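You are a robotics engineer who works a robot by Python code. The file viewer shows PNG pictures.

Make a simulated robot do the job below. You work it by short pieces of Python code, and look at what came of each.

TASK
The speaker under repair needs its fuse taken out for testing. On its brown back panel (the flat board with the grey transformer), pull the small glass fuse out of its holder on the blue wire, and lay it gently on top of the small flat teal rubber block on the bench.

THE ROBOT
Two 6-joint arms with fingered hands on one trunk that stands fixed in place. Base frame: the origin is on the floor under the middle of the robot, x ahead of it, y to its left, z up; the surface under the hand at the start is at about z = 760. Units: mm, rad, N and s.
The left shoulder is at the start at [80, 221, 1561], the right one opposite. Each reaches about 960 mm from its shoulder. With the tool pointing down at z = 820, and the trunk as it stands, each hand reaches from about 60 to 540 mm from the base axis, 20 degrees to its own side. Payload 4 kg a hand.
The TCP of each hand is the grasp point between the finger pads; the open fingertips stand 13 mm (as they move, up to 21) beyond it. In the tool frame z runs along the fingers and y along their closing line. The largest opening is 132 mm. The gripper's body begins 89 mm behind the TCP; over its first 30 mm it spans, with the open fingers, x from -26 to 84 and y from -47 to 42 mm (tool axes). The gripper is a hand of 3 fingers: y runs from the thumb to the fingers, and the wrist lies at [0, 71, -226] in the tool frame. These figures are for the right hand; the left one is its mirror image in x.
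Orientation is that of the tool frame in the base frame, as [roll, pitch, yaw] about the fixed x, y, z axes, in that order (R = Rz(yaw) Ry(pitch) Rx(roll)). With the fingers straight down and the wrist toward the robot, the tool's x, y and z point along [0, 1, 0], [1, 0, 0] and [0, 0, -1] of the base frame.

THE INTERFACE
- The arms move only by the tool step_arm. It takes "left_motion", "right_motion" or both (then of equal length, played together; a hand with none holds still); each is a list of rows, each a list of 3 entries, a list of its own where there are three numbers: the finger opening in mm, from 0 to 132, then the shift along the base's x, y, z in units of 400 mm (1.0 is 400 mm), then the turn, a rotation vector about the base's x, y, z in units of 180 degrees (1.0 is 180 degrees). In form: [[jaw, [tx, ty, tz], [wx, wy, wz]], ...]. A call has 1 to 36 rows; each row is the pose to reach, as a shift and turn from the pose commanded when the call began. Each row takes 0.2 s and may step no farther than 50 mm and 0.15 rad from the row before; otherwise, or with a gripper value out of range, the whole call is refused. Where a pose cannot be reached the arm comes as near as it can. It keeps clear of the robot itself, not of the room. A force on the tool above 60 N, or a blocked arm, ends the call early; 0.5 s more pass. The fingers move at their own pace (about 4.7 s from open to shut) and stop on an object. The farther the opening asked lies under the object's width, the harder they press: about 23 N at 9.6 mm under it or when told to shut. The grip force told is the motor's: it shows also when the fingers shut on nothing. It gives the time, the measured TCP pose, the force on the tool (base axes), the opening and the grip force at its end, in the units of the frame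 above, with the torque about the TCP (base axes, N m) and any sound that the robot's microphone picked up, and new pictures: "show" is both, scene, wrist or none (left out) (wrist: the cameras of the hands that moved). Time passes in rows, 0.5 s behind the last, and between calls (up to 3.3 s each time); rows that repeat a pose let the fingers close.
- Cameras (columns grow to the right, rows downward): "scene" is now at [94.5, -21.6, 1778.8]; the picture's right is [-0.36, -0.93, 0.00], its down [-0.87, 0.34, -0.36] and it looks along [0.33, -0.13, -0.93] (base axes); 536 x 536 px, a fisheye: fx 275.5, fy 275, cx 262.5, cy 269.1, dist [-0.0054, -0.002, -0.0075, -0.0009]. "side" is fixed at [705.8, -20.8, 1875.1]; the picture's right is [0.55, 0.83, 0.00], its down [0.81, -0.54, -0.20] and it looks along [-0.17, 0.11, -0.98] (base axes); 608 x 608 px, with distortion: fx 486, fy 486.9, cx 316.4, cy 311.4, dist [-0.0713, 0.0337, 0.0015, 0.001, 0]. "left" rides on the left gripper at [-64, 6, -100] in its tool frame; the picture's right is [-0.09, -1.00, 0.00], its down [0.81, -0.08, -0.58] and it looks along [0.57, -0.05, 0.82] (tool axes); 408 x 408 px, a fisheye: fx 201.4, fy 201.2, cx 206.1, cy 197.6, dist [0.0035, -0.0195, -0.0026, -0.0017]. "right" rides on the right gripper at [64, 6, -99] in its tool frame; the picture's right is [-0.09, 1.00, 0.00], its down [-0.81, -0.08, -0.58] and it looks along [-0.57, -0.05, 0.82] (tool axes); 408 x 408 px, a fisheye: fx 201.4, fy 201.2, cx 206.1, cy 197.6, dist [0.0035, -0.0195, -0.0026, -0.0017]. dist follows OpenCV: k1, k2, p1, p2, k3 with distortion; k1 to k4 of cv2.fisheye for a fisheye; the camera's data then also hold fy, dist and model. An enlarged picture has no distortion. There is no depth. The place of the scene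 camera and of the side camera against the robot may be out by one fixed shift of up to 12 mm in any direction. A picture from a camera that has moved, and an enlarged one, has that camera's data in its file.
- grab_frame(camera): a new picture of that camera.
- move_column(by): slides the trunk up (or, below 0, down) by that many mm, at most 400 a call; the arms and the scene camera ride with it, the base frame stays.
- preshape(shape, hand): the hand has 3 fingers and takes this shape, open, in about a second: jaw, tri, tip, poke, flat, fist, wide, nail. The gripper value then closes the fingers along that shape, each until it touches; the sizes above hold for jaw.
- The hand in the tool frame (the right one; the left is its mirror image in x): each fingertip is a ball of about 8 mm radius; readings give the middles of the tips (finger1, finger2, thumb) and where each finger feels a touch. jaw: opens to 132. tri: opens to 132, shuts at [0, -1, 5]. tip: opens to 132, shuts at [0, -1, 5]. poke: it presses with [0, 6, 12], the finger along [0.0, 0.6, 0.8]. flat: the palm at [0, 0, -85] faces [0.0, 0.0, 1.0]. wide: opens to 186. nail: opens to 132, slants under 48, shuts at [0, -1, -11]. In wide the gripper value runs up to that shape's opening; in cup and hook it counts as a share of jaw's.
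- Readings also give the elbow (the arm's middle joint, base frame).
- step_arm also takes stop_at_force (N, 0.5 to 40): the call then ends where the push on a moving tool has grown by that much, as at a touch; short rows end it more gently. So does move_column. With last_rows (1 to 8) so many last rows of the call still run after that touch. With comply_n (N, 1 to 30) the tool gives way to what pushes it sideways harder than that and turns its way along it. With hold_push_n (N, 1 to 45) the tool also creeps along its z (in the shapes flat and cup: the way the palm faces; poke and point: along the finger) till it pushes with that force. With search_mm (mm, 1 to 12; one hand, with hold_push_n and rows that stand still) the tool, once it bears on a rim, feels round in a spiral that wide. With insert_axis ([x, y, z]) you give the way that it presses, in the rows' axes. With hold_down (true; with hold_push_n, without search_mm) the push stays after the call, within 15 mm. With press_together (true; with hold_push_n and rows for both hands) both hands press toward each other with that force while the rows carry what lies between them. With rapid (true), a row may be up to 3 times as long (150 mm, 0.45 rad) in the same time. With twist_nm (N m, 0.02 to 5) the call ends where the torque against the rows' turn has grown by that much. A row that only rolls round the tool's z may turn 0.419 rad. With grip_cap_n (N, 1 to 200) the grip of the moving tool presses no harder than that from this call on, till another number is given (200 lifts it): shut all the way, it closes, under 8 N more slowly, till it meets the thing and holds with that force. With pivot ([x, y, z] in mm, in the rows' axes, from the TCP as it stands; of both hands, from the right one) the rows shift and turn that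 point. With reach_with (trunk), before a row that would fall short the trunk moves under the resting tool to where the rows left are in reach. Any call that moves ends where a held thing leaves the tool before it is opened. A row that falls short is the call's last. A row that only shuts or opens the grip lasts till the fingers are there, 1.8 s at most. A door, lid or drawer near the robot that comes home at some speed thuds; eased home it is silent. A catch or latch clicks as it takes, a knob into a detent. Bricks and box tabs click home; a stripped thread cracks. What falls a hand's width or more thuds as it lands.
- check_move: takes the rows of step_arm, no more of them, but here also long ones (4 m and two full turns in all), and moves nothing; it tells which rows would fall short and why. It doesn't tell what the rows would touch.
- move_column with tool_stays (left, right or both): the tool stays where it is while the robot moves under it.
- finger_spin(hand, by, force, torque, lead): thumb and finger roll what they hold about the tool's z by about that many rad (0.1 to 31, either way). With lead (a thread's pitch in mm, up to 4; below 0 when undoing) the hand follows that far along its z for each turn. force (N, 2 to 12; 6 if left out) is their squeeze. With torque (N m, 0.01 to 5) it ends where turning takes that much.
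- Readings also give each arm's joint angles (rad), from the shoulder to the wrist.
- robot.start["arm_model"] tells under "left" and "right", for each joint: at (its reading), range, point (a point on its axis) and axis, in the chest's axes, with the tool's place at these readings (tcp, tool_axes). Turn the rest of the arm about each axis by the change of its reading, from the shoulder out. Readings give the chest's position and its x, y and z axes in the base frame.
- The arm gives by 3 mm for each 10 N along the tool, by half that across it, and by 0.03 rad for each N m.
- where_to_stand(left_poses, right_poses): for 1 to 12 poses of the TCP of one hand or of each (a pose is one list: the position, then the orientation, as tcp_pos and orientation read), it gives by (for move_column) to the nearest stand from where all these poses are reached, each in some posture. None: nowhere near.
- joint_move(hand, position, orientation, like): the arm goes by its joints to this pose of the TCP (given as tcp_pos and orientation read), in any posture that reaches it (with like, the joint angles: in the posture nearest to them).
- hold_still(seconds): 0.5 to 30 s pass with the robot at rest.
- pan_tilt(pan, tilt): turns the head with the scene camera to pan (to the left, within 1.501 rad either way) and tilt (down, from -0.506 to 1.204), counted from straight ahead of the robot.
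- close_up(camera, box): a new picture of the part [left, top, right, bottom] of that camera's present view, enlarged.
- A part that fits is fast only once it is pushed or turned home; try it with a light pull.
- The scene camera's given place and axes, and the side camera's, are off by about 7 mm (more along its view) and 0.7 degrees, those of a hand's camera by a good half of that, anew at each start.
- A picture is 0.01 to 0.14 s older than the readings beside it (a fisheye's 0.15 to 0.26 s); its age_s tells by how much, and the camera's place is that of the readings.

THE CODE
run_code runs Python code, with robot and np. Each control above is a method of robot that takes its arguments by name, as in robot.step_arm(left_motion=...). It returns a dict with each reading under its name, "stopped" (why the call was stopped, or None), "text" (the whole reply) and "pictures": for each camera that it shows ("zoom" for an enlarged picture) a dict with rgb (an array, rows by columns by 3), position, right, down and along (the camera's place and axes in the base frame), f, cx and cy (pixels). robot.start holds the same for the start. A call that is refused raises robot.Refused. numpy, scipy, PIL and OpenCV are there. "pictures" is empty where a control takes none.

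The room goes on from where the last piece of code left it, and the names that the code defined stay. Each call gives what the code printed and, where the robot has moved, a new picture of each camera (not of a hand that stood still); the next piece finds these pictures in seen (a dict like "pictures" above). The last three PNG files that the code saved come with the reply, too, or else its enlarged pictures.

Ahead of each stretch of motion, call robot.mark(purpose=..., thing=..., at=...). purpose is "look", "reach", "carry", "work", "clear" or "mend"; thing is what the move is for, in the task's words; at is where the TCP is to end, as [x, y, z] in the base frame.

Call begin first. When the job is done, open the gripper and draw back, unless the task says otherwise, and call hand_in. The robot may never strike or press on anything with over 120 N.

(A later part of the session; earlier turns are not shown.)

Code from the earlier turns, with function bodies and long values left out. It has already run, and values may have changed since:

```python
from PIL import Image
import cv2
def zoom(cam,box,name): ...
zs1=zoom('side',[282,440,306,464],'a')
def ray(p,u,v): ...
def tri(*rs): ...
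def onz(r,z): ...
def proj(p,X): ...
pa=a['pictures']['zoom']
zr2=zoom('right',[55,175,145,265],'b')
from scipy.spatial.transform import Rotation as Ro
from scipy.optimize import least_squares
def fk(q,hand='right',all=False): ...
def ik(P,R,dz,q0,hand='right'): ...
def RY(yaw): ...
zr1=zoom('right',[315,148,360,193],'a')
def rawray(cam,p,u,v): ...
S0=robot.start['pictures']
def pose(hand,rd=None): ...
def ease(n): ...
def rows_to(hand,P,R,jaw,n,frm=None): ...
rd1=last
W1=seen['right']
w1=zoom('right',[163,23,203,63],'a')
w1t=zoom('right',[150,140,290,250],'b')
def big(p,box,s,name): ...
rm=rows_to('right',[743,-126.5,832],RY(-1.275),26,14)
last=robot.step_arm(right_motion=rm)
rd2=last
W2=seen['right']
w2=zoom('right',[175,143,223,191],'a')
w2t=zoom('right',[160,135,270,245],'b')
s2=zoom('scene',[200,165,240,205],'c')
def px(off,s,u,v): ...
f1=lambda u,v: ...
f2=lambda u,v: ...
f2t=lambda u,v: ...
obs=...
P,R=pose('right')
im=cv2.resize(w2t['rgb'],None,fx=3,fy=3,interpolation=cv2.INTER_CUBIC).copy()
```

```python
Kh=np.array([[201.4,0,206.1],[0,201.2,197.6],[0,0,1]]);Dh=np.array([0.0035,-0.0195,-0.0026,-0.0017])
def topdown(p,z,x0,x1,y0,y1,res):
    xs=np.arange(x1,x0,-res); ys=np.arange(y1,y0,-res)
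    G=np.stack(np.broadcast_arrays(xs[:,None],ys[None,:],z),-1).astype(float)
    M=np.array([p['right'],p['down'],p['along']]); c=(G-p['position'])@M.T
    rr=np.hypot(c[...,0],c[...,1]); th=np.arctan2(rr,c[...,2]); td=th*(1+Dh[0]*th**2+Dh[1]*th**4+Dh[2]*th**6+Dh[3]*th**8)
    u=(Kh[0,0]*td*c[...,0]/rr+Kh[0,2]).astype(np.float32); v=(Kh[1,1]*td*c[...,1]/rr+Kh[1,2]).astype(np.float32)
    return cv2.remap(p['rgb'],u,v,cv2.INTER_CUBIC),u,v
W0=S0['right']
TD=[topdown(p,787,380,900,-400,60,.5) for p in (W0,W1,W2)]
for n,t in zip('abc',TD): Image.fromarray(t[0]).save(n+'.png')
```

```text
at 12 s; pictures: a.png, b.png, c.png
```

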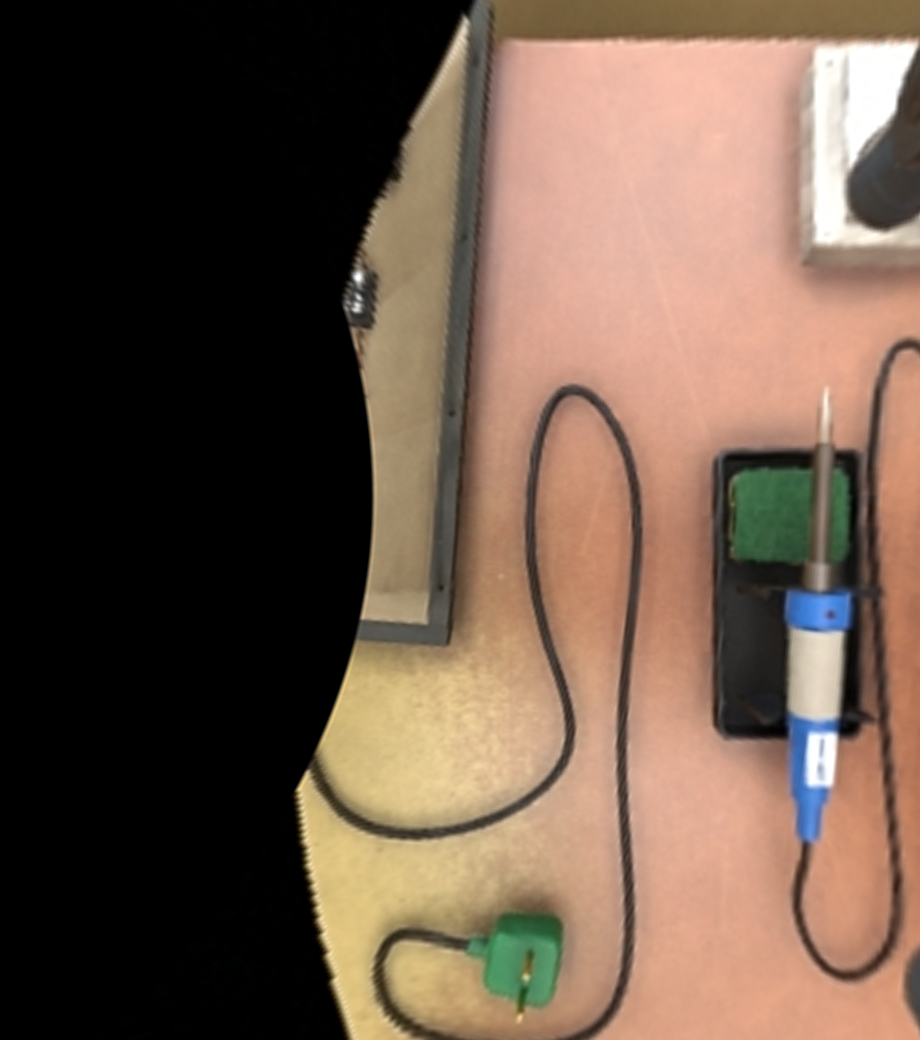

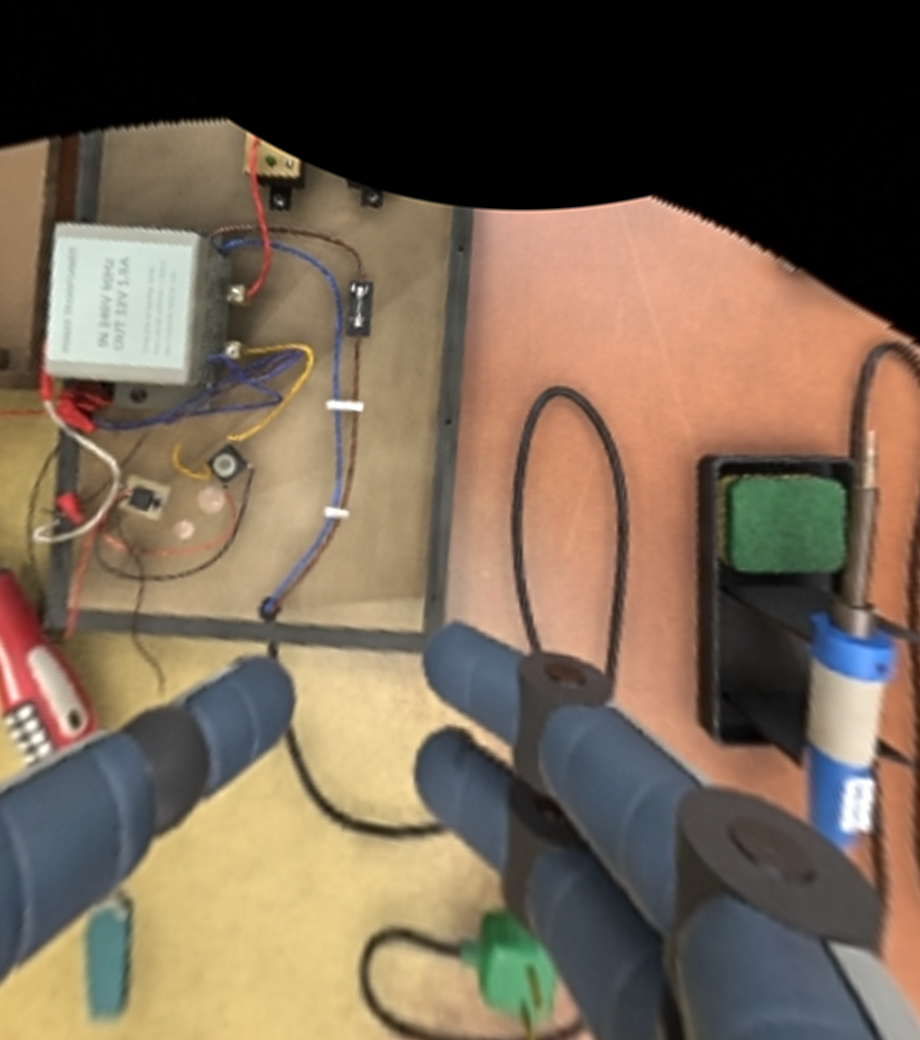

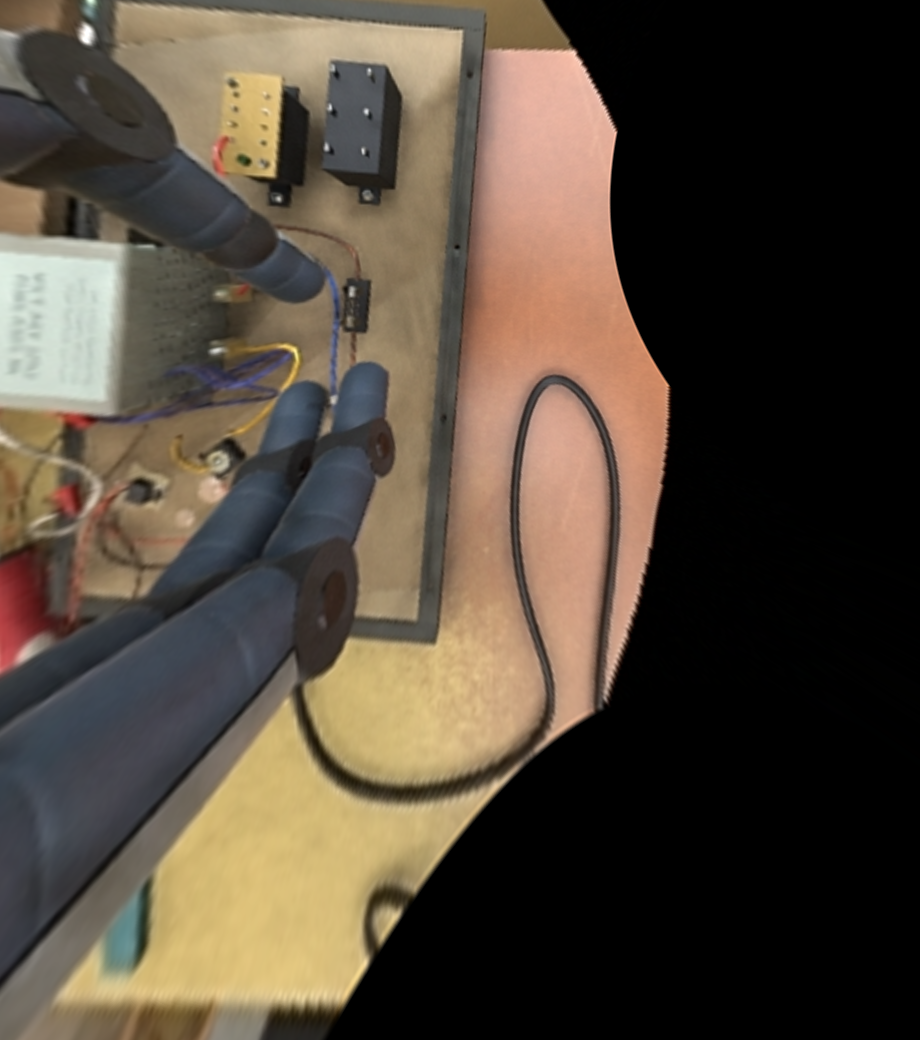

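```python
rd0=robot.start
def camdir_zoom(p,u,v):
    d=np.array([(u-p['cx'])/p['f'],(v-p['cy'])/p['f'],1.]);return d/np.linalg.norm(d)
def camdir_td(i,c,r_):
    u,v=TD[i][1][r_,c],TD[i][2][r_,c]
    x,y=cv2.fisheye.undistortPoints(np.array([[[u,v]]],float),Kh,Dh)[0,0];d=np.array([x,y,1.]);return d/np.linalg.norm(d)
f1t=lambda u,v:(w1t,)+px((0,0),2,u,v)
Z=lambda i,o:(i,camdir_zoom(*o),.0008)
T=lambda i,c,r_:(i,camdir_td(i,c,r_),.0025)
F={k:[Z(1,v[0]),Z(2,v[1])] for k,v in obs.items()}
F.update(h1=[T(0,463,237),T(1,461,248),T(2,457,247)],h2=[T(0,452,412),T(1,448,422),T(2,444,418)],h3=[T(0,441,588),Z(1,f1t(487,169))],
 pc=[T(0,447,644),T(2,436,641)],pi=[T(0,428,622),T(2,419,620),Z(1,f1t(464,245))],s1=[T(1,373,198),T(2,369,195)],s2=[T(1,281,200),T(2,277,197)],
 led=[T(1,271,161),T(2,244,160)],it=[T(0,826,388),T(1,872,431)],idot=[T(0,830,614),T(1,877,671)],pin=[T(0,520,1020),Z(1,f1t(690,765))],
 t1=[Z(2,f2t(235,1033)),T(1,236,295)],t2=[Z(2,f2t(532,1095)),T(1,233,351)],pot=[Z(2,f2t(1095,1187)),T(1,225,464)],
 loop=[T(0,573,389),T(1,558,391),T(2,553,379)],relief=[T(0,469,946),Z(1,f1t(578,682))])
views=[(rd0,W0),(rd1,W1),(rd2,W2)]
sil=[]
for ti,pts in ((0,[(803,440),(812,395),(835,355),(812,495),(835,535)]),(1,[(808,790),(815,745),(835,705),(865,675),(820,835)]),(2,[(354,700),(348,655),(325,605),(290,567),(245,543),(345,745),(325,785)])):
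    for u,v in pts: sil.append((2,ti,camdir_zoom(*f2t(u,v))))
for u,v in [(17,205),(20,188),(30,172),(20,235)]: sil.append((0,0,camdir_zoom(zr1,u,v)))
for u,v in [(275,90),(292,102),(300,120)]: sil.append((0,2,camdir_zoom(zr2,u,v)))
def camT(rd,p):
    P,R=pose('right',rd); M=np.array([p['right'],p['down'],p['along']]).T
    return R.T@(p['position']-P),R.T@M
for v in views: print(camT(*v)[0])
c0,M0=camT(*views[2]); M0=Ro.from_matrix(M0).as_matrix()
def solve(F,sil,views):
    keys=list(F); nv=len(views)
    def cams(x):
        c=c0+x[:3];M=Ro.from_rotvec(x[3:6]).as_matrix()@M0;out=[]
        for i,(rd,p) in enumerate(views):
            P,R=pose('right',rd);e=x[7+6*i:13+6*i];R=Ro.from_rotvec(e[3:]).as_matrix()@R
            out.append((P+e[:3]+R@c,R@M))
        return c,M,out
    n0=7+6*nv; n1=n0+9*nv
    x0=np.zeros(n1);x0[6]=8.3
    cs=cams(x0)[2]
    X0=[tri(*[(cs[i][0],cs[i][1]@d) for i,d,s in F[k]])[0] for k in keys]
    x0=np.r_[x0,np.ravel(X0)]
    def res(x):
        c,M,cs=cams(x);r=[x[:3]/3,x[3:6]/.006,[(x[6]-8.2)/.5],x[n0:n1]/.5]
        for i in range(nv): r+= [x[7+6*i:10+6*i]/.6,x[10+6*i:13+6*i]/.002]
        for j,k in enumerate(keys):
            X=x[n1+3*j:n1+3*j+3]
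            for i,d,s in F[k]:
                e=cs[i][1].T@(X-cs[i][0]);r.append((e/np.linalg.norm(e)-d)/s)
        for i,ti,d in sil:
            t=np.array(views[i][0]['right_fingertips'][ti])+x[n0+9*i+3*ti:n0+9*i+3*ti+3]
            r.append([(np.linalg.norm(np.cross(t-c,M@d))-x[6])/.25])
        return np.concatenate(r)
    s=least_squares(res,x0,loss='soft_l1',x_scale='jac')
    x=s.x;print('cost',s.cost,len(s.fun),'cam',x[:3],x[3:6]*1000,'r',x[6]);print('poses',x[7:n0].reshape(-1,6));print('tips',x[n0:n1].reshape(-1,9))
    return cams(x),{k:x[n1+3*j:n1+3*j+3] for j,k in enumerate(keys)}
(cC,cM,cs),X=solve(F,sil,views)
for k in X: print(k,X[k])
```

```text
[ 64.605   5.89  -99.004]
[ 63.649   6.47  -97.877]
[ 64.878   5.346 -99.155]
cost 20.426058787668623 256 cam [ 1.343 -3.663  3.535] [ 4.188  3.324 -1.308] r 8.61046957242675
poses [[ 0.054 -0.288  0.223 -0.    -0.    -0.   ]
 [ 0.208  0.107 -0.309  0.001 -0.001 -0.003]
 [-0.275  0.16   0.067 -0.     0.001  0.003]]
tips [[-0.214 -0.018 -0.093 -0.     0.     0.     0.477  0.118  0.354]
 [ 0.    -0.    -0.    -0.    -0.    -0.    -0.    -0.     0.   ]
 [-0.564  0.029 -0.215  0.265  0.168  0.172 -0.283 -0.14  -0.254]]
b++ [ 764.977 -110.001  777.475]
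b+- [ 763.95  -121.704  778.17 ]
b-- [ 736.266 -119.631  777.613]
b-+ [ 737.019 -107.906  777.262]
c+-o [ 760.26  -118.713  785.796]
c+-i [ 756.353 -118.51   786.029]
c++o [ 760.713 -112.294  785.89 ]
c++i [ 756.832 -112.017  785.851]
c--i [ 744.254 -117.603  785.971]
c--o [ 740.388 -117.399  786.103]
c-+i [ 744.692 -111.151  785.895]
c-+o [ 740.816 -110.912  785.933]
h1 [ 782.398 -167.198  774.629]
h2 [ 691.863 -160.785  774.887]
h3 [ 600.673 -154.562  773.886]
pc [ 571.38  -157.02   772.433]
pi [ 580.821 -147.184  771.659]
s1 [ 809.209 -121.106  775.603]
s2 [807.542 -73.615 776.869]
led [818.023 -73.561 796.438]
it [ 690.184 -335.724  818.384]
idot [ 591.055 -335.063  822.353]
pin [ 394.608 -199.     795.692]
t1 [756.804 -53.654 787.602]
t2 [728.958 -52.289 788.212]
pot [671.6   -47.897 784.441]
loop [ 708.269 -221.764  760.877]
relief [ 412.563 -168.34   771.229]
at 12 s; pictures: none, as the robot has not moved
```

```python
g=robot.grab_frame(camera='right'); print(g['text'][:600]); print(g.keys())
c00,M00=camT(rd0,W0); M00=Ro.from_matrix(M00).as_matrix()
def rd_from(p,rd):
    M=Ro.from_matrix(np.array([p['right'],p['down'],p['along']]).T).as_matrix()
    R=M@M00.T;P=np.array(p['position'])-R@c00
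    return {'right_tcp_pos':P,'right_orientation':Ro.from_matrix(R).as_euler('xyz'),'right_fingertips':rd['right_fingertips']}
views=[(rd_from(p,rd),p) for rd,p in [(rd0,W0),(rd1,W1),(rd2,W2)]]
for v in views: print(v[0])
c0,M0=c00,M00
(cC,cM,cs),X=solve(F,sil,views)
for k in X: print(k,X[k])
for k,(u,v) in dict(h3=(49,184),h2=(112,306),h1=(178,430)).items(): print(k,onz(ray(pa,u,v),X[k][2]))
big(zs1,(220,200,400,420),5,'a'); big(w2,(60,110,360,330),4,'b')
```

```text
taken
dict_keys(['stopped', 'text', 'taken', 'pictures'])
{'right_tcp_pos': array([ 608.7, -301.4,  960.8]), 'right_orientation': array([-3.141,  0.   ,  1.57 ]), 'right_fingertips': [[12.9, 73.9, 4.4], [-11.7, 73.9, 5.2], [-0.5, -75.3, 3.1]]}
{'right_tcp_pos': array([ 638.286, -125.964,  926.165]), 'right_orientation': array([ 3.14 , -0.003, -0.088]), 'right_fingertips': [[11.8, 21.0, 5.2], [-12.9, 20.9, 5.2], [0.0, -22.1, 3.8]]}
{'right_tcp_pos': array([ 742.622, -126.206,  831.058]), 'right_orientation': array([-3.14 , -0.007, -1.275]), 'right_fingertips': [[11.8, 21.0, 5.2], [-12.9, 20.9, 5.2], [0.0, -22.1, 3.8]]}
cost 19.847120447465358 256 cam [ 1.906 -4.289  3.397] [ 1.937  4.387 -0.794] r 8.585113452386684
poses [[ 0.032 -0.241  0.075 -0.    -0.    -0.   ]
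 [ 0.641 -0.041  0.121  0.001 -0.001 -0.002]
 [-0.757  0.295 -0.204 -0.     0.     0.002]]
tips [[-0.19   0.066 -0.139  0.    -0.    -0.     0.538  0.14   0.407]
 [ 0.     0.     0.    -0.     0.     0.     0.    -0.    -0.   ]
 [-0.534  0.053 -0.213  0.261  0.198  0.167 -0.248 -0.089 -0.228]]
b++ [ 765.043 -110.62   777.465]
b+- [ 764.005 -122.293  778.156]
b-- [ 736.369 -120.194  777.647]
b-+ [ 737.137 -108.502  777.306]
c+-o [ 760.329 -119.295  785.77 ]
c+-i [ 756.428 -119.087  786.008]
c++o [ 760.789 -112.892  785.864]
c++i [ 756.914 -112.611  785.832]
c--i [ 744.35  -118.166  785.966]
c--o [ 740.49  -117.959  786.107]
c-+i [ 744.795 -111.731  785.893]
c-+o [ 740.926 -111.49   785.939]
h1 [ 782.317 -167.739  774.961]
h2 [ 692.018 -161.207  775.131]
h3 [ 601.018 -154.83   773.501]
pc [ 571.761 -157.384  772.837]
pi [ 581.591 -147.434  772.079]
s1 [ 809.197 -121.758  775.535]
s2 [807.599 -74.343 776.746]
led [818.076 -74.286 796.271]
it [ 690.213 -335.764  818.398]
idot [ 591.06  -335.391  821.629]
pin [ 394.103 -199.105  794.077]
t1 [756.963 -54.369 787.528]
t2 [729.177 -52.997 788.203]
pot [672.012 -48.673 784.647]
loop [ 708.34  -222.033  761.336]
relief [ 412.292 -168.408  769.697]
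h3 [ 603.861 -148.156  773.501]
h2 [ 693.883 -155.199  775.131]
h1 [ 783.269 -161.295  774.961]
at 12 s; pictures: a.png, b.png
```

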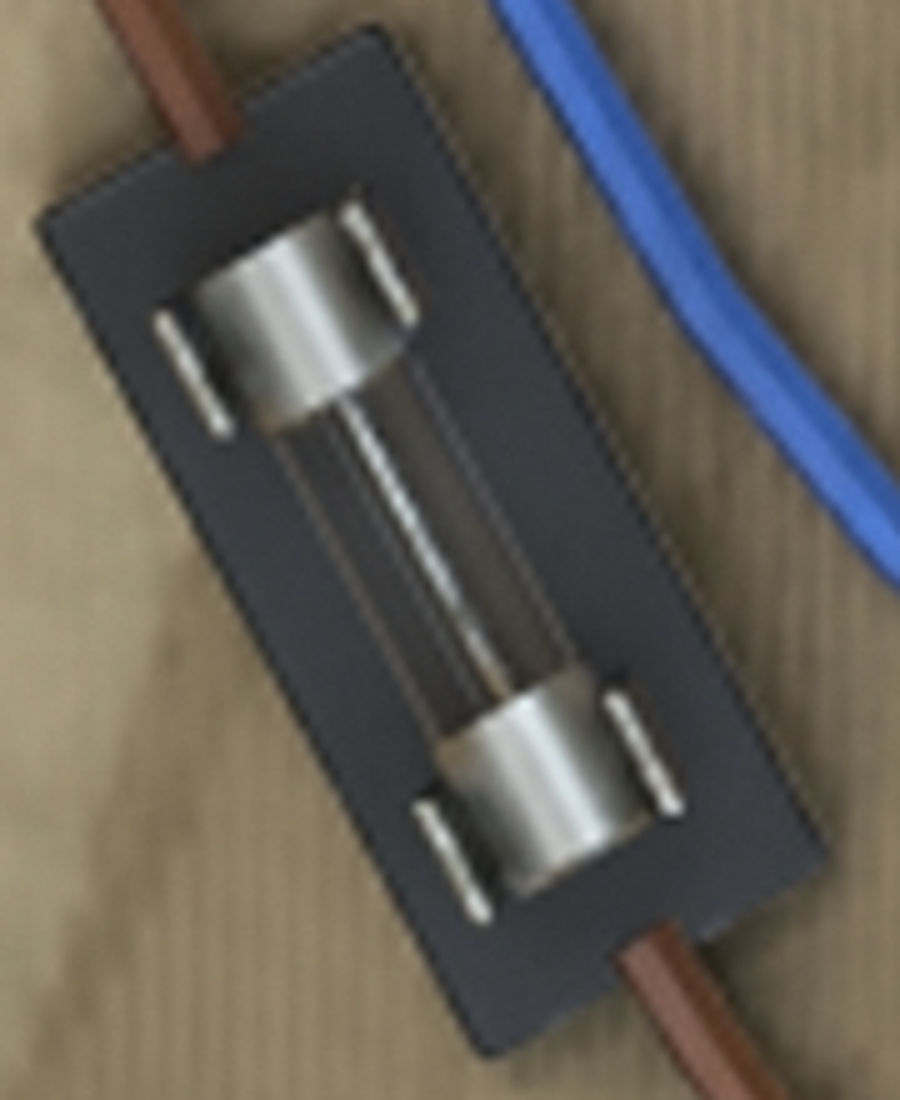

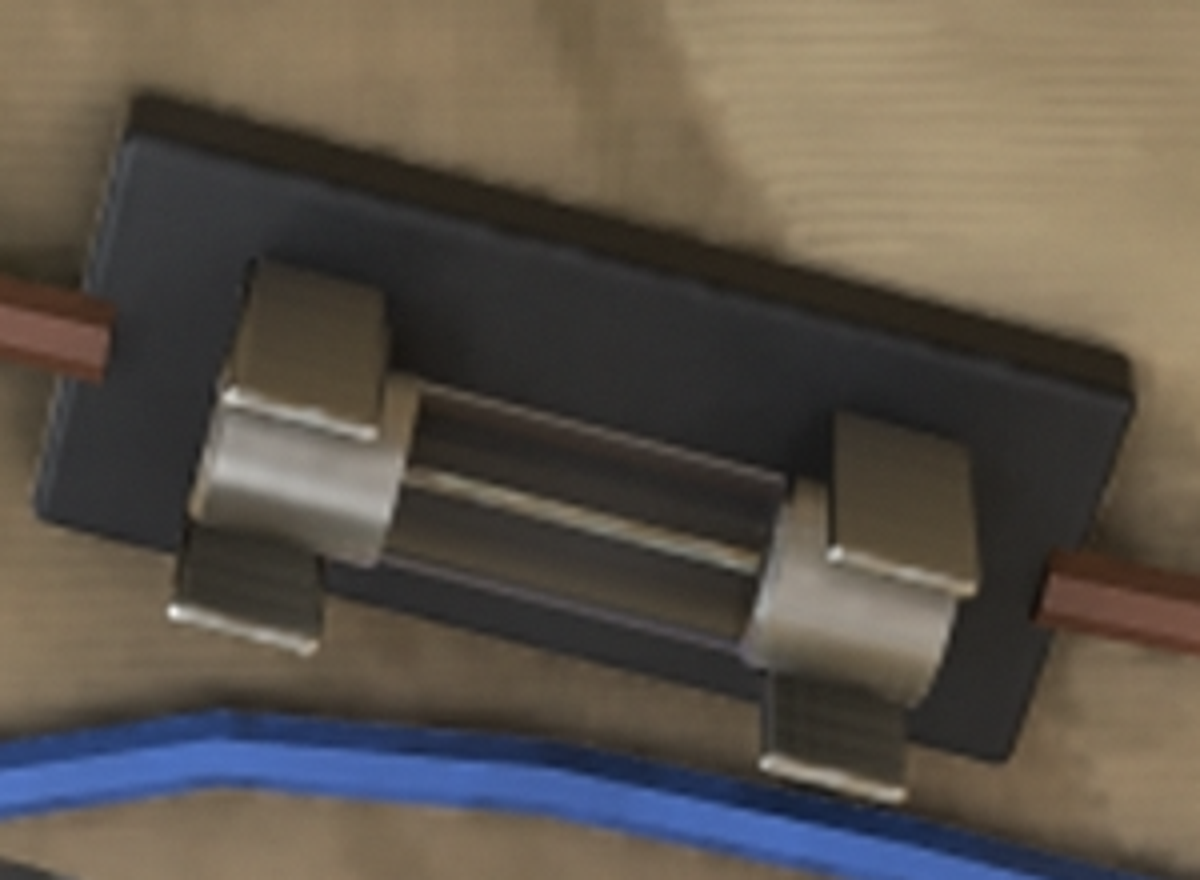

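```python
def wray(i,o): return cs[i][0],cs[i][1]@camdir_zoom(*o)
Cxy=np.mean([X[k] for k in X if k[0]=='c'],0); th=-0.069; ax=np.array([np.cos(th),np.sin(th),0]); nn=np.array([-ax[1],ax[0],0])
f2b=lambda u,v:(w2,)+px((60,110),4,u,v)
def onplane(r_,p0,n): return r_[0]+r_[1]*((p0-r_[0])@n)/(r_[1]@n)
for nme,uv in dict(fil1=(405,473),fil2=(760,565),wire=(105,342),wire2=(1040,590)).items(): print(nme,onplane(wray(2,f2b(*uv)),Cxy,nn))
print('base foot',onplane(wray(2,f2b(135,92)),X['b+-'],nn),onplane(wray(2,f2b(1128,358)),X['b--'],nn))
Rg=RY(-1.288)@Ro.from_rotvec([-0.02,0,0]).as_matrix()
print('thumb, finger', Rg@[-.2,-17.6,3.9],Rg@[-12.6,16.4,5.2],Rg@[11.8,16.4,5.2])
G=np.array([Cxy[0],Cxy[1],784.9])-Rg@[-6.55,-.2,4.55]; print(G, ik(G,Rg,-200,last['right_joint angles']))
cmd=(np.array([743,-126.5,832.]),RY(-1.275))
cur=pose('right',views[2][0])
robot.mark(purpose="reach",thing="glass fuse",at=(G+[0,0,12]).tolist())
rm=rows_to('right',G+[0,0,12],Rg,22,7,frm=cur)
last=robot.step_arm(right_motion=rm); print(last['text'])
```

```text
fil1 [ 755.35  -115.73   781.159]
fil2 [ 745.6   -115.056  781.252]
wire [ 763.762 -116.311  778.027]
wire2 [ 737.705 -114.511  778.543]
base foot [ 764.089 -122.299  775.231] [ 736.468 -120.201  775.145]
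thumb, finger [16.767  5.08  -4.251] [-19.361   7.495  -4.871] [-12.553 -15.936  -4.871]
[ 752.351 -121.724  789.453] (array([-0.133,  0.754,  0.   ,  0.641,  0.141, -0.728,  2.919]), np.float64(8.25513749711867e-13))
time: 14.2
left_tcp_pos: [440.2, 592.7, 1007.4]
left_orientation: [1.977, -0.664, 2.021]
left_contact_force: [0.3, 0.5, 0.3]
left_ft_torque: [-0.01, 0.03, -0.01]
left_opening: 131.7
left_grasp_force: 0.0
left_shape: jaw
left_fingertips: [[-11.8, 73.9, 4.8], [12.3, 73.9, 5.6], [-0.1, -74.7, 4.5]]
left_joint angles: [0.717, -0.093, 0.0, 2.208, -0.428, -1.438, -0.525]
left_elbow: [79.3, 223.8, 983.3]
right_tcp_pos: [754.1, -121.0, 803.1]
right_orientation: [3.126, 0.006, -1.291]
right_contact_force: [-0.1, -0.4, 0.1]
right_ft_torque: [-0.02, 0.02, -0.03]
right_opening: 20.4
right_grasp_force: 0.0
right_shape: tip
right_fingertips: [[11.9, 18.9, 5.7], [-12.0, 19.8, 5.3], [-0.3, -19.5, 4.4]]
right_joint angles: [-0.131, 0.719, 0.0, 0.747, 0.14, -0.794, 2.93]
right_elbow: [354.4, -186.2, 1103.1]
right joints allow a turn about the tool's z of: [0.0, -0.698]
trunk travel left (down, up): [-613.0, 227.0]
chest position: [3.6, 1.0, 1360.3]
chest axes: [[1.0, 0.0, -0.0025], [0.0, 1.0, -0.0007], [0.0025, 0.0007, 1.0]]
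head pan, tilt: [-0.37, 1.201]
at 14 s; pictures: scene, right, side
```

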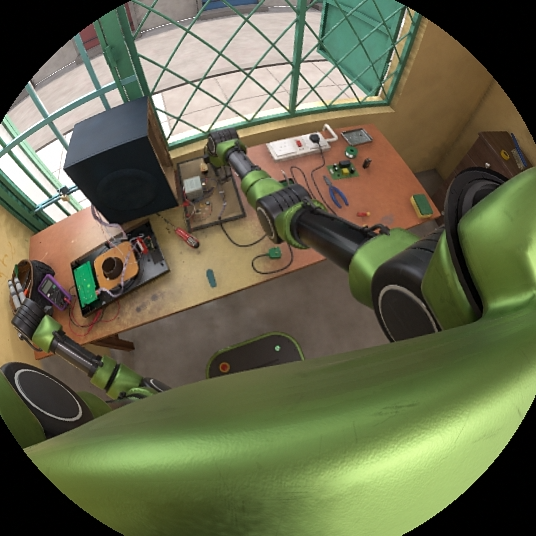

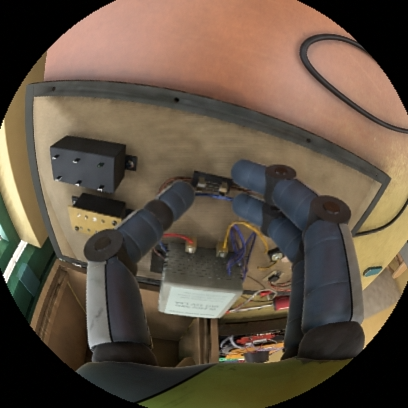

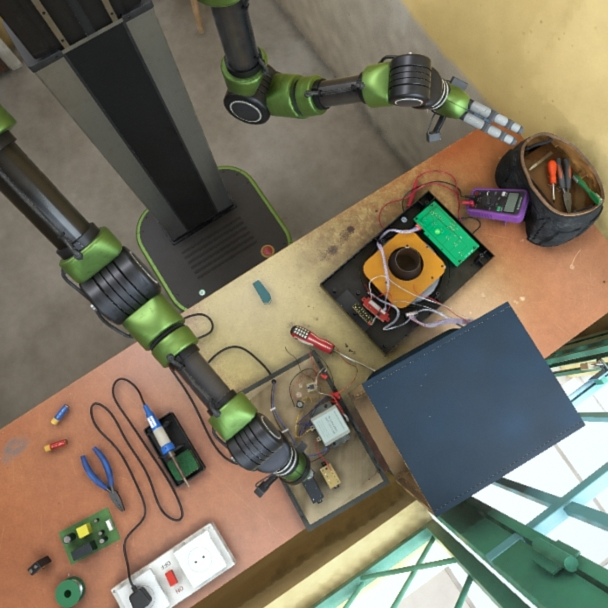

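```python
rd3=last; W3=seen['right']
w3=zoom('right',[175,153,260,238],'a')
w3f=zoom('right',[188,160,236,208],'b')
s3=zoom('scene',[200,170,240,210],'c')
big(w3,(0,0,408,408),3,'a'); big(w3f,(0,60,408,360),3,'b'); big(s3,(100,100,436,436),3,'c')
print(rd_from(w3,last))
TD.append(topdown(W3,775,380,900,-400,60,.5))
```

```text
{'right_tcp_pos': array([ 753.064, -121.117,  802.527]), 'right_orientation': array([ 3.125,  0.003, -1.292]), 'right_fingertips': [[11.9, 18.9, 5.7], [-12.0, 19.8, 5.3], [-0.3, -19.5, 4.4]]}
at 14 s; pictures: a.png, b.png, c.png
```

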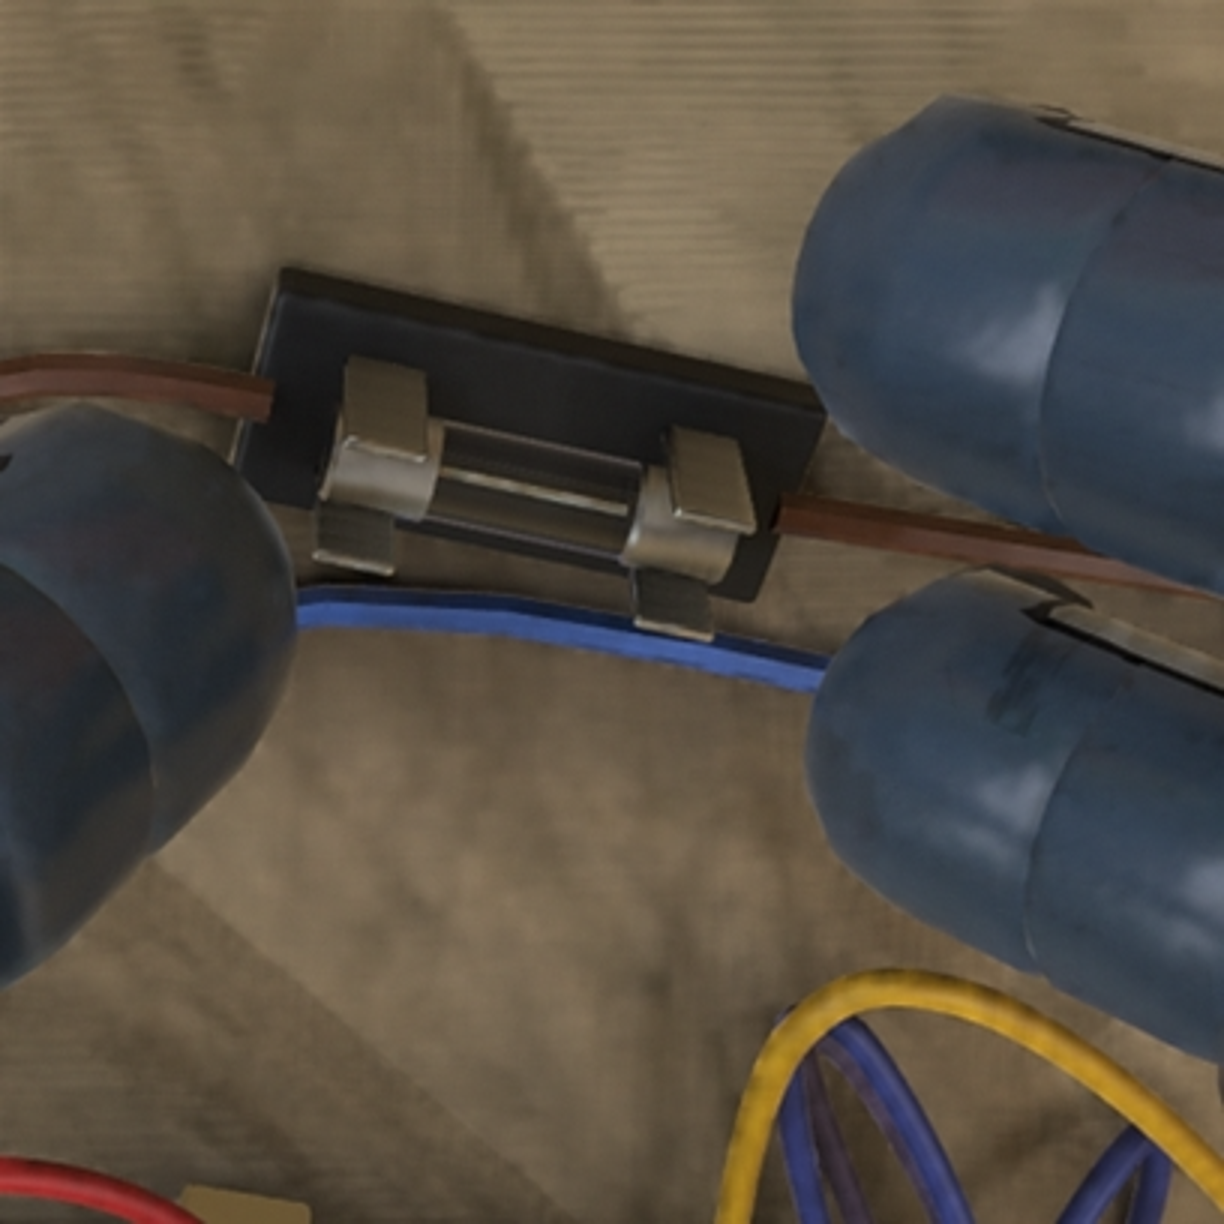

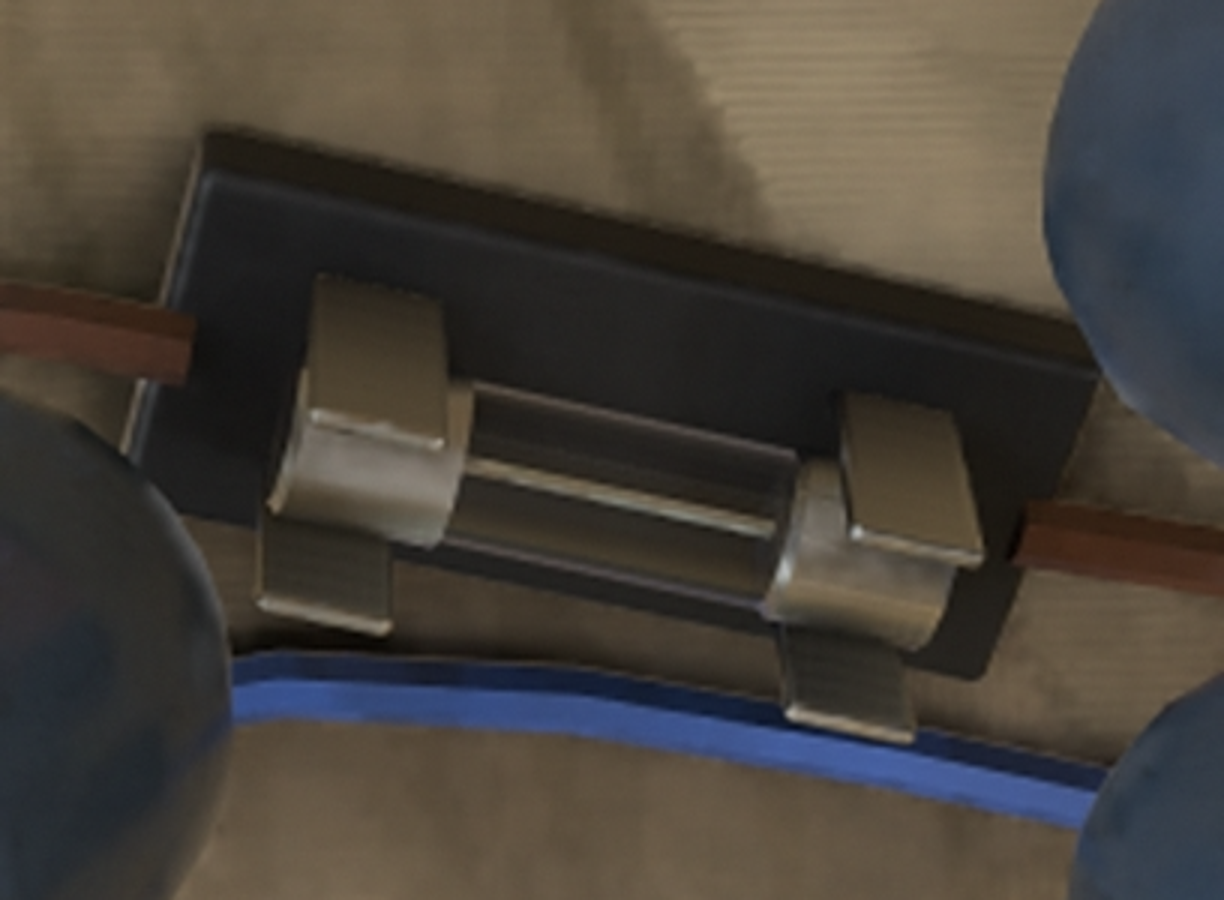

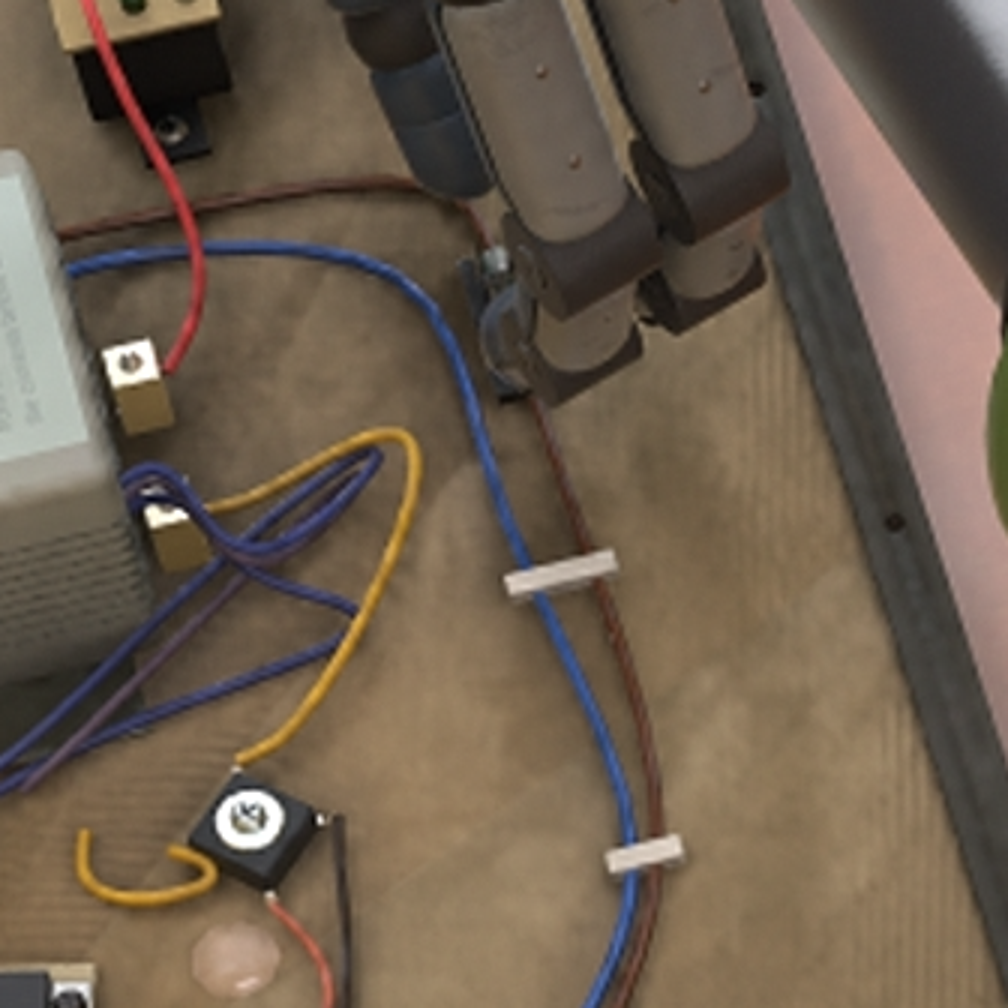

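```python
f3=lambda u,v:(w3,)+px((0,0),3,u,v)
f3f=lambda u,v:(w3f,)+px((0,60),3,u,v)
add={'b+-':(203,175),'b-+':(986,681),'c+-o':(312,414),'c+-i':(443,444),'c++o':(259,602),'c++i':(388,629),'c--i':(853,532),'c--o':(980,561),'c-+i':(787,713),'c-+o':(912,739)}
for k,uv in add.items(): F[k]=F[k][:2]+[Z(3,f3f(*uv))]
F['b++'][1]=Z(2,f2b(35,517));F['b--'][1]=Z(2,f2b(1134,403));F['b-+'][1]=Z(2,f2b(1008,764));F['c-+i'][1]=Z(2,f2b(763,762));F['c-+o'][1]=Z(2,f2b(903,795))
views=views[:3]+[(rd_from(w3,rd3),W3)]
sil=[s for s in sil if s[0]<3]
for ti,pts in ((0,[(793,300),(800,245),(825,190),(800,360),(825,412),(865,450)]),(1,[(807,750),(815,700),(840,650),(880,612),(815,805),(845,860)]),(2,[(297,610),(289,555),(262,500),(225,460),(180,433),(290,665),(262,735)])):
    for u,v in pts: sil.append((3,ti,camdir_zoom(*f3(u,v))))
NOM=np.array([[12.1,0,5.1],[-12.1,0,5.1],[0,0,4.1]])
def solve(F,sil,views):
    keys=list(F); nv=len(views); n0=8+6*nv; n1=n0+9*nv
    def cams(x):
        c=c0+x[:3];M=Ro.from_rotvec(x[3:6]).as_matrix()@M0;out=[];ps=[]
        for i,(rd,p) in enumerate(views):
            P,R=pose('right',rd);e=x[8+6*i:14+6*i];R=Ro.from_rotvec(e[3:]).as_matrix()@R
            out.append((P+e[:3]+R@c,R@M));ps.append((P+e[:3],R))
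        return c,M,out,ps
    T0=np.array([NOM+np.array(v[0]['right_fingertips'])*[0,1,0] for v in views])
    x0=np.zeros(n1);x0[6]=8.2;x0[7]=9
    cs=cams(x0)[2]
    x0=np.r_[x0,np.ravel([tri(*[(cs[i][0],cs[i][1]@d) for i,d,s in F[k]])[0] for k in keys])]
    def res(x):
        c,M,cs,_=cams(x);dT=x[n0:n1].reshape(nv,3,3);r=[x[:3]/3,x[3:6]/.006,[(x[6]-8.2)/.3,(x[7]-9)/.3],(dT/[.15,.5,.35]).ravel()]
        for i in range(nv): r+= [x[8+6*i:11+6*i]/.7,x[11+6*i:14+6*i]/.002]
        for j,k in enumerate(keys):
            X=x[n1+3*j:n1+3*j+3]
            for i,d,s in F[k]:
                e=cs[i][1].T@(X-cs[i][0]);r.append((e/np.linalg.norm(e)-d)/s)
        for i,ti,d in sil: r.append([(np.linalg.norm(np.cross(T0[i,ti]+dT[i,ti]-c,M@d))-x[6+(ti==2)])/.25])
        return np.concatenate(r)
    s=least_squares(res,x0,loss='soft_l1',x_scale='jac')
    x=s.x;print('cost',s.cost,'cam',x[:3],x[3:6]*1000,'r',x[6:8]);print('poses',x[8:n0].reshape(-1,6))
    return cams(x),{k:x[n1+3*j:n1+3*j+3] for j,k in enumerate(keys)},T0+x[n0:n1].reshape(nv,3,3)
(cC,cM,cs,ps),X,TT=solve(F,sil,views)
Cxy=np.mean([X[k] for k in X if k[0]=='c'],0); d=np.mean([X[k] for k in X if k[:2]=='c+'],0)-np.mean([X[k] for k in X if k[:2]=='c-'],0)
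th=np.arctan2(d[1],d[0]); ax=np.array([np.cos(th),np.sin(th),0]); nn=np.array([-ax[1],ax[0],0])
zb=np.mean([X[k][2] for k in X if k[0]=='b'])
print('centre',Cxy,'pitch',np.linalg.norm(d),'th',th,'base',zb,'loop',X['loop'])
C=np.array([Cxy[0],Cxy[1],onplane(wray(3,f3f(620,496)),Cxy,nn)[2]]);print(C)
B=np.array([ax,nn,[0,0,1]])
for i in (2,3):
  for t in TT[i]: print(i,t,B@(ps[i][0]+ps[i][1]@t-C))
# overlay on the scene camera
for i,s,nm in ((2,s2,'a'),(3,s3,'b')):
    if i==2: sh=np.array(px((100,100),3,*np.mean([(503,516),(570,502)],0)))-(proj(s,X['b-+'])+proj(s,X['b--']))/2; print(sh)
    c=proj(s,C)+sh; o=(c-[60,105]).astype(int); k=7
    im=np.array(Image.fromarray(s['rgb']).crop((o[0],o[1],o[0]+140,o[1]+150)).resize((140*k,150*k),Image.BICUBIC)); im=np.clip(im*1.6,0,255).astype(np.uint8)
    pp=lambda Y: tuple(int(round(v)) for v in (proj(s,Y)+sh-o+.5)*k-.5)
    for kk in X:
        if kk[0] in 'bc': cv2.circle(im,pp(X[kk]),2,(0,255,0),-1)
    for t,rr in zip(TT[i],(8.2,8.2,9)):
        Y=ps[i][0]+ps[i][1]@t; v=Y-s['position'];v/=np.linalg.norm(v);e1=np.cross(v,[0,0,1]);e1/=np.linalg.norm(e1);e2=np.cross(v,e1)
        cv2.polylines(im,[np.array([pp(Y+rr*(e1*np.cos(q)+e2*np.sin(q))) for q in np.linspace(0,6.28,50)])],True,(255,0,0),1)
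    Image.fromarray(im).save(nm+'.png')
```

```text
cost 23.243534566528872 cam [ 2.169 -3.651  3.773] [1.179 3.588 1.876] r [8.102 9.001]
poses [[ 0.032 -0.272  0.105 -0.    -0.    -0.   ]
 [ 1.201 -0.025  0.082  0.001 -0.001 -0.002]
 [-0.062  0.188  0.222 -0.     0.     0.003]
 [-1.008  0.098 -0.483 -0.     0.    -0.001]]
centre [ 750.925 -116.399  787.063] pitch 15.902650913636839 th -0.07320764827558132 base 779.1336985929273 loop [ 708.714 -222.237  762.497]
[ 750.925 -116.399  782.357]
2 [11.999 21.023  4.74 ] [-22.837 -29.06   44.243]
2 [-12.057  21.043   5.28 ] [-31.608  -6.665  43.531]
2 [ -0.056 -22.143   3.864] [12.979 -2.119 45.087]
3 [12.041 19.233  4.896] [-12.519 -22.47   15.079]
3 [-12.038  19.481   5.458] [-21.06    0.046  14.599]
3 [  0.042 -19.584   4.254] [19.79   2.173 15.101]
[-14.018 -20.331]
at 14 s; pictures: a.png, b.png
```

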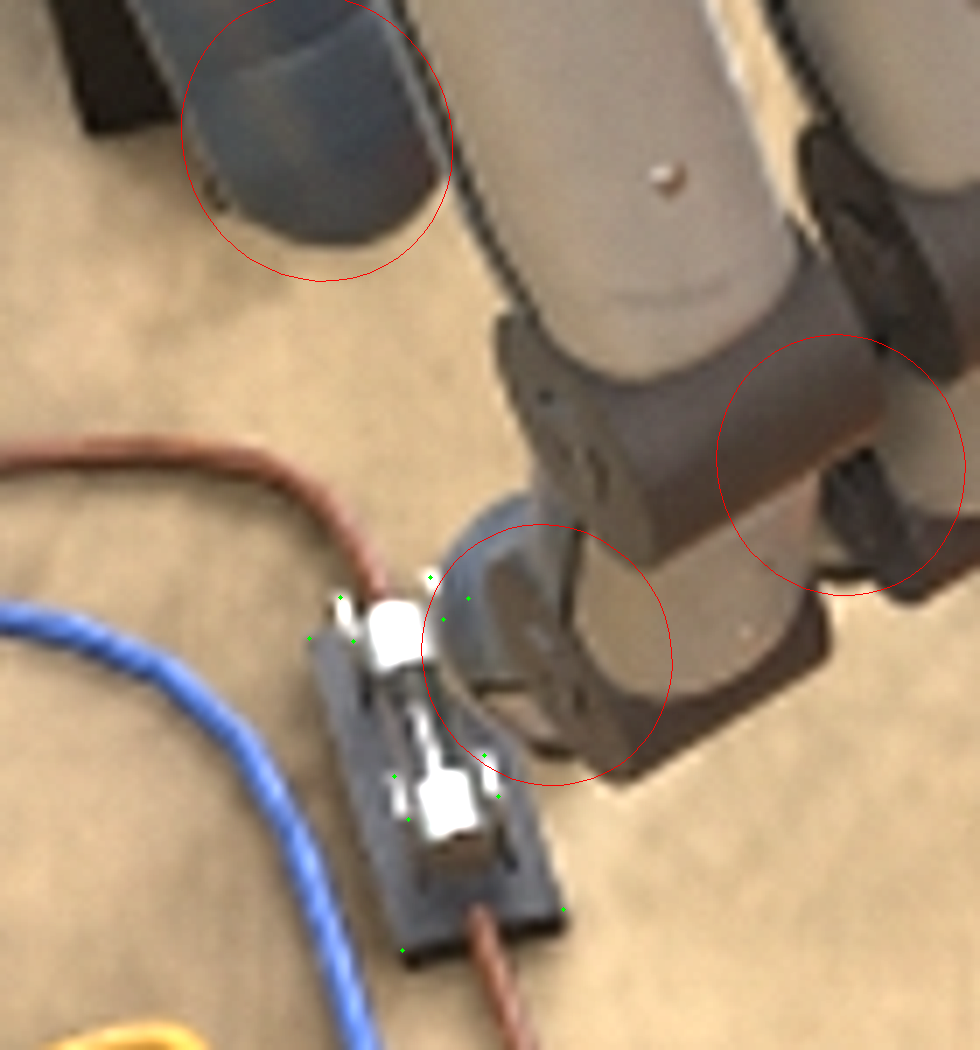

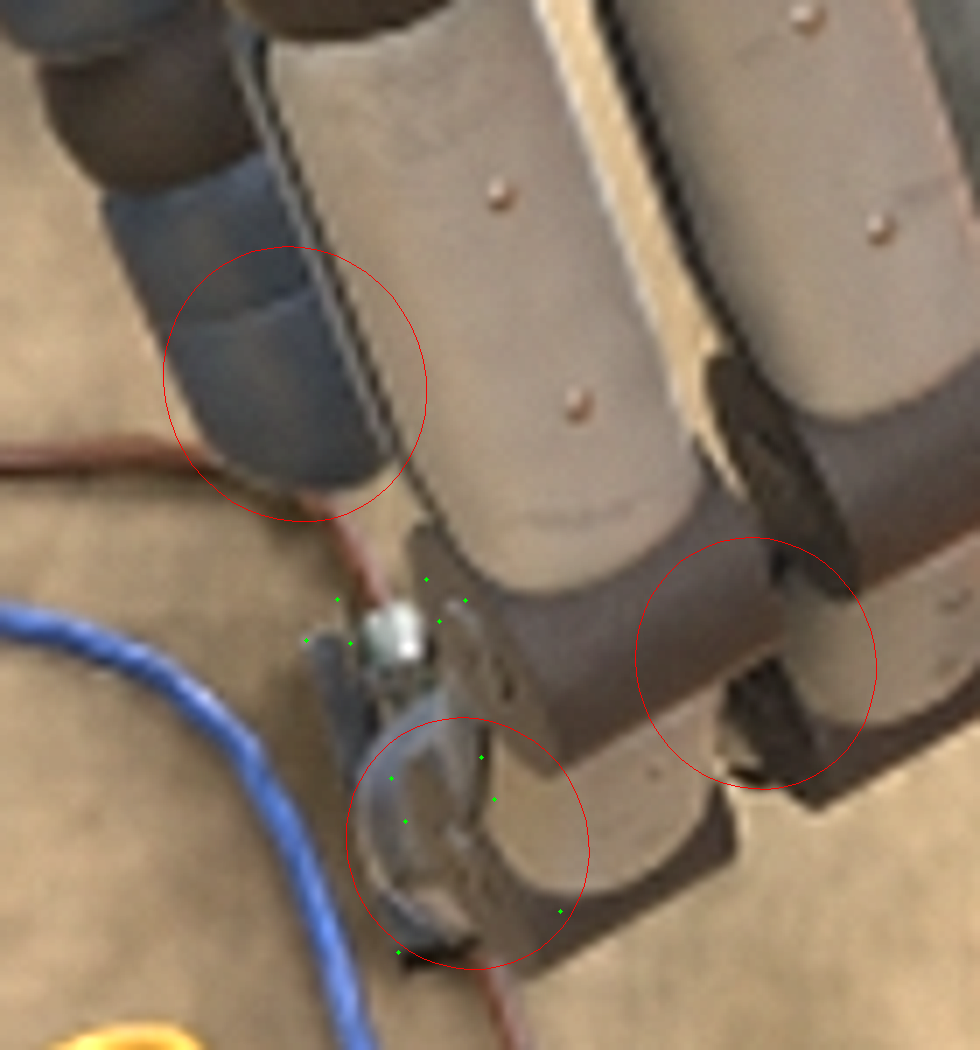

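```python
robot.mark(purpose="reach",thing="glass fuse",at=[754,-121.4,788])
zs=[2,4.5,7,8.5]+list(np.arange(9.3,17.1,.8))
rm=[[22.,[ (0.9*min(1,(i+1)/2))/400,(-0.25*min(1,(i+1)/2))/400,-z/400],[0,0,0]] for i,z in enumerate(zs)]
last=robot.step_arm(right_motion=rm,stop_at_force=2.0); 
def show(r): print('\n'.join(l for l in r['text'].split('\n') if not l.startswith(('left','chest','head','trunk'))))
show(last)
w4=zoom('right',[175,153,260,238],'a'); s4=zoom('scene',[200,170,240,210],'c')
big(w4,(0,0,408,408),3,'a'); big(s4,(180,110,360,290),6,'c'); print(rd_from(w4,last))
```

```text
time: 16.1
right_tcp_pos: [753.4, -122.3, 793.9]
right_orientation: [3.126, 0.006, -1.291]
right_contact_force: [-0.6, -0.4, 0.0]
right_ft_torque: [0.0, 0.02, -0.01]
right_opening: 22.6
right_grasp_force: 0.0
right_shape: tip
right_fingertips: [[11.9, 18.9, 5.7], [-12.0, 19.8, 5.3], [0.1, -21.0, 3.8]]
right_joint angles: [-0.129, 0.733, 0.0, 0.695, 0.147, -0.756, 2.922]
right_elbow: [356.1, -187.5, 1109.1]
right joints allow a turn about the tool's z of: [0.0, -0.524]
stopped in row 7 (right hand): the force on the tool changed by as much as was asked; the commanded pose now lies on the row's line, as far along as the tool got
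{'right_tcp_pos': array([ 753.624, -122.497,  792.917]), 'right_orientation': array([ 3.127,  0.003, -1.291]), 'right_fingertips': [[11.9, 18.9, 5.7], [-12.0, 19.8, 5.3], [0.1, -21.0, 3.8]]}
at 16 s; pictures: scene, right, side, a.png, c.png
```

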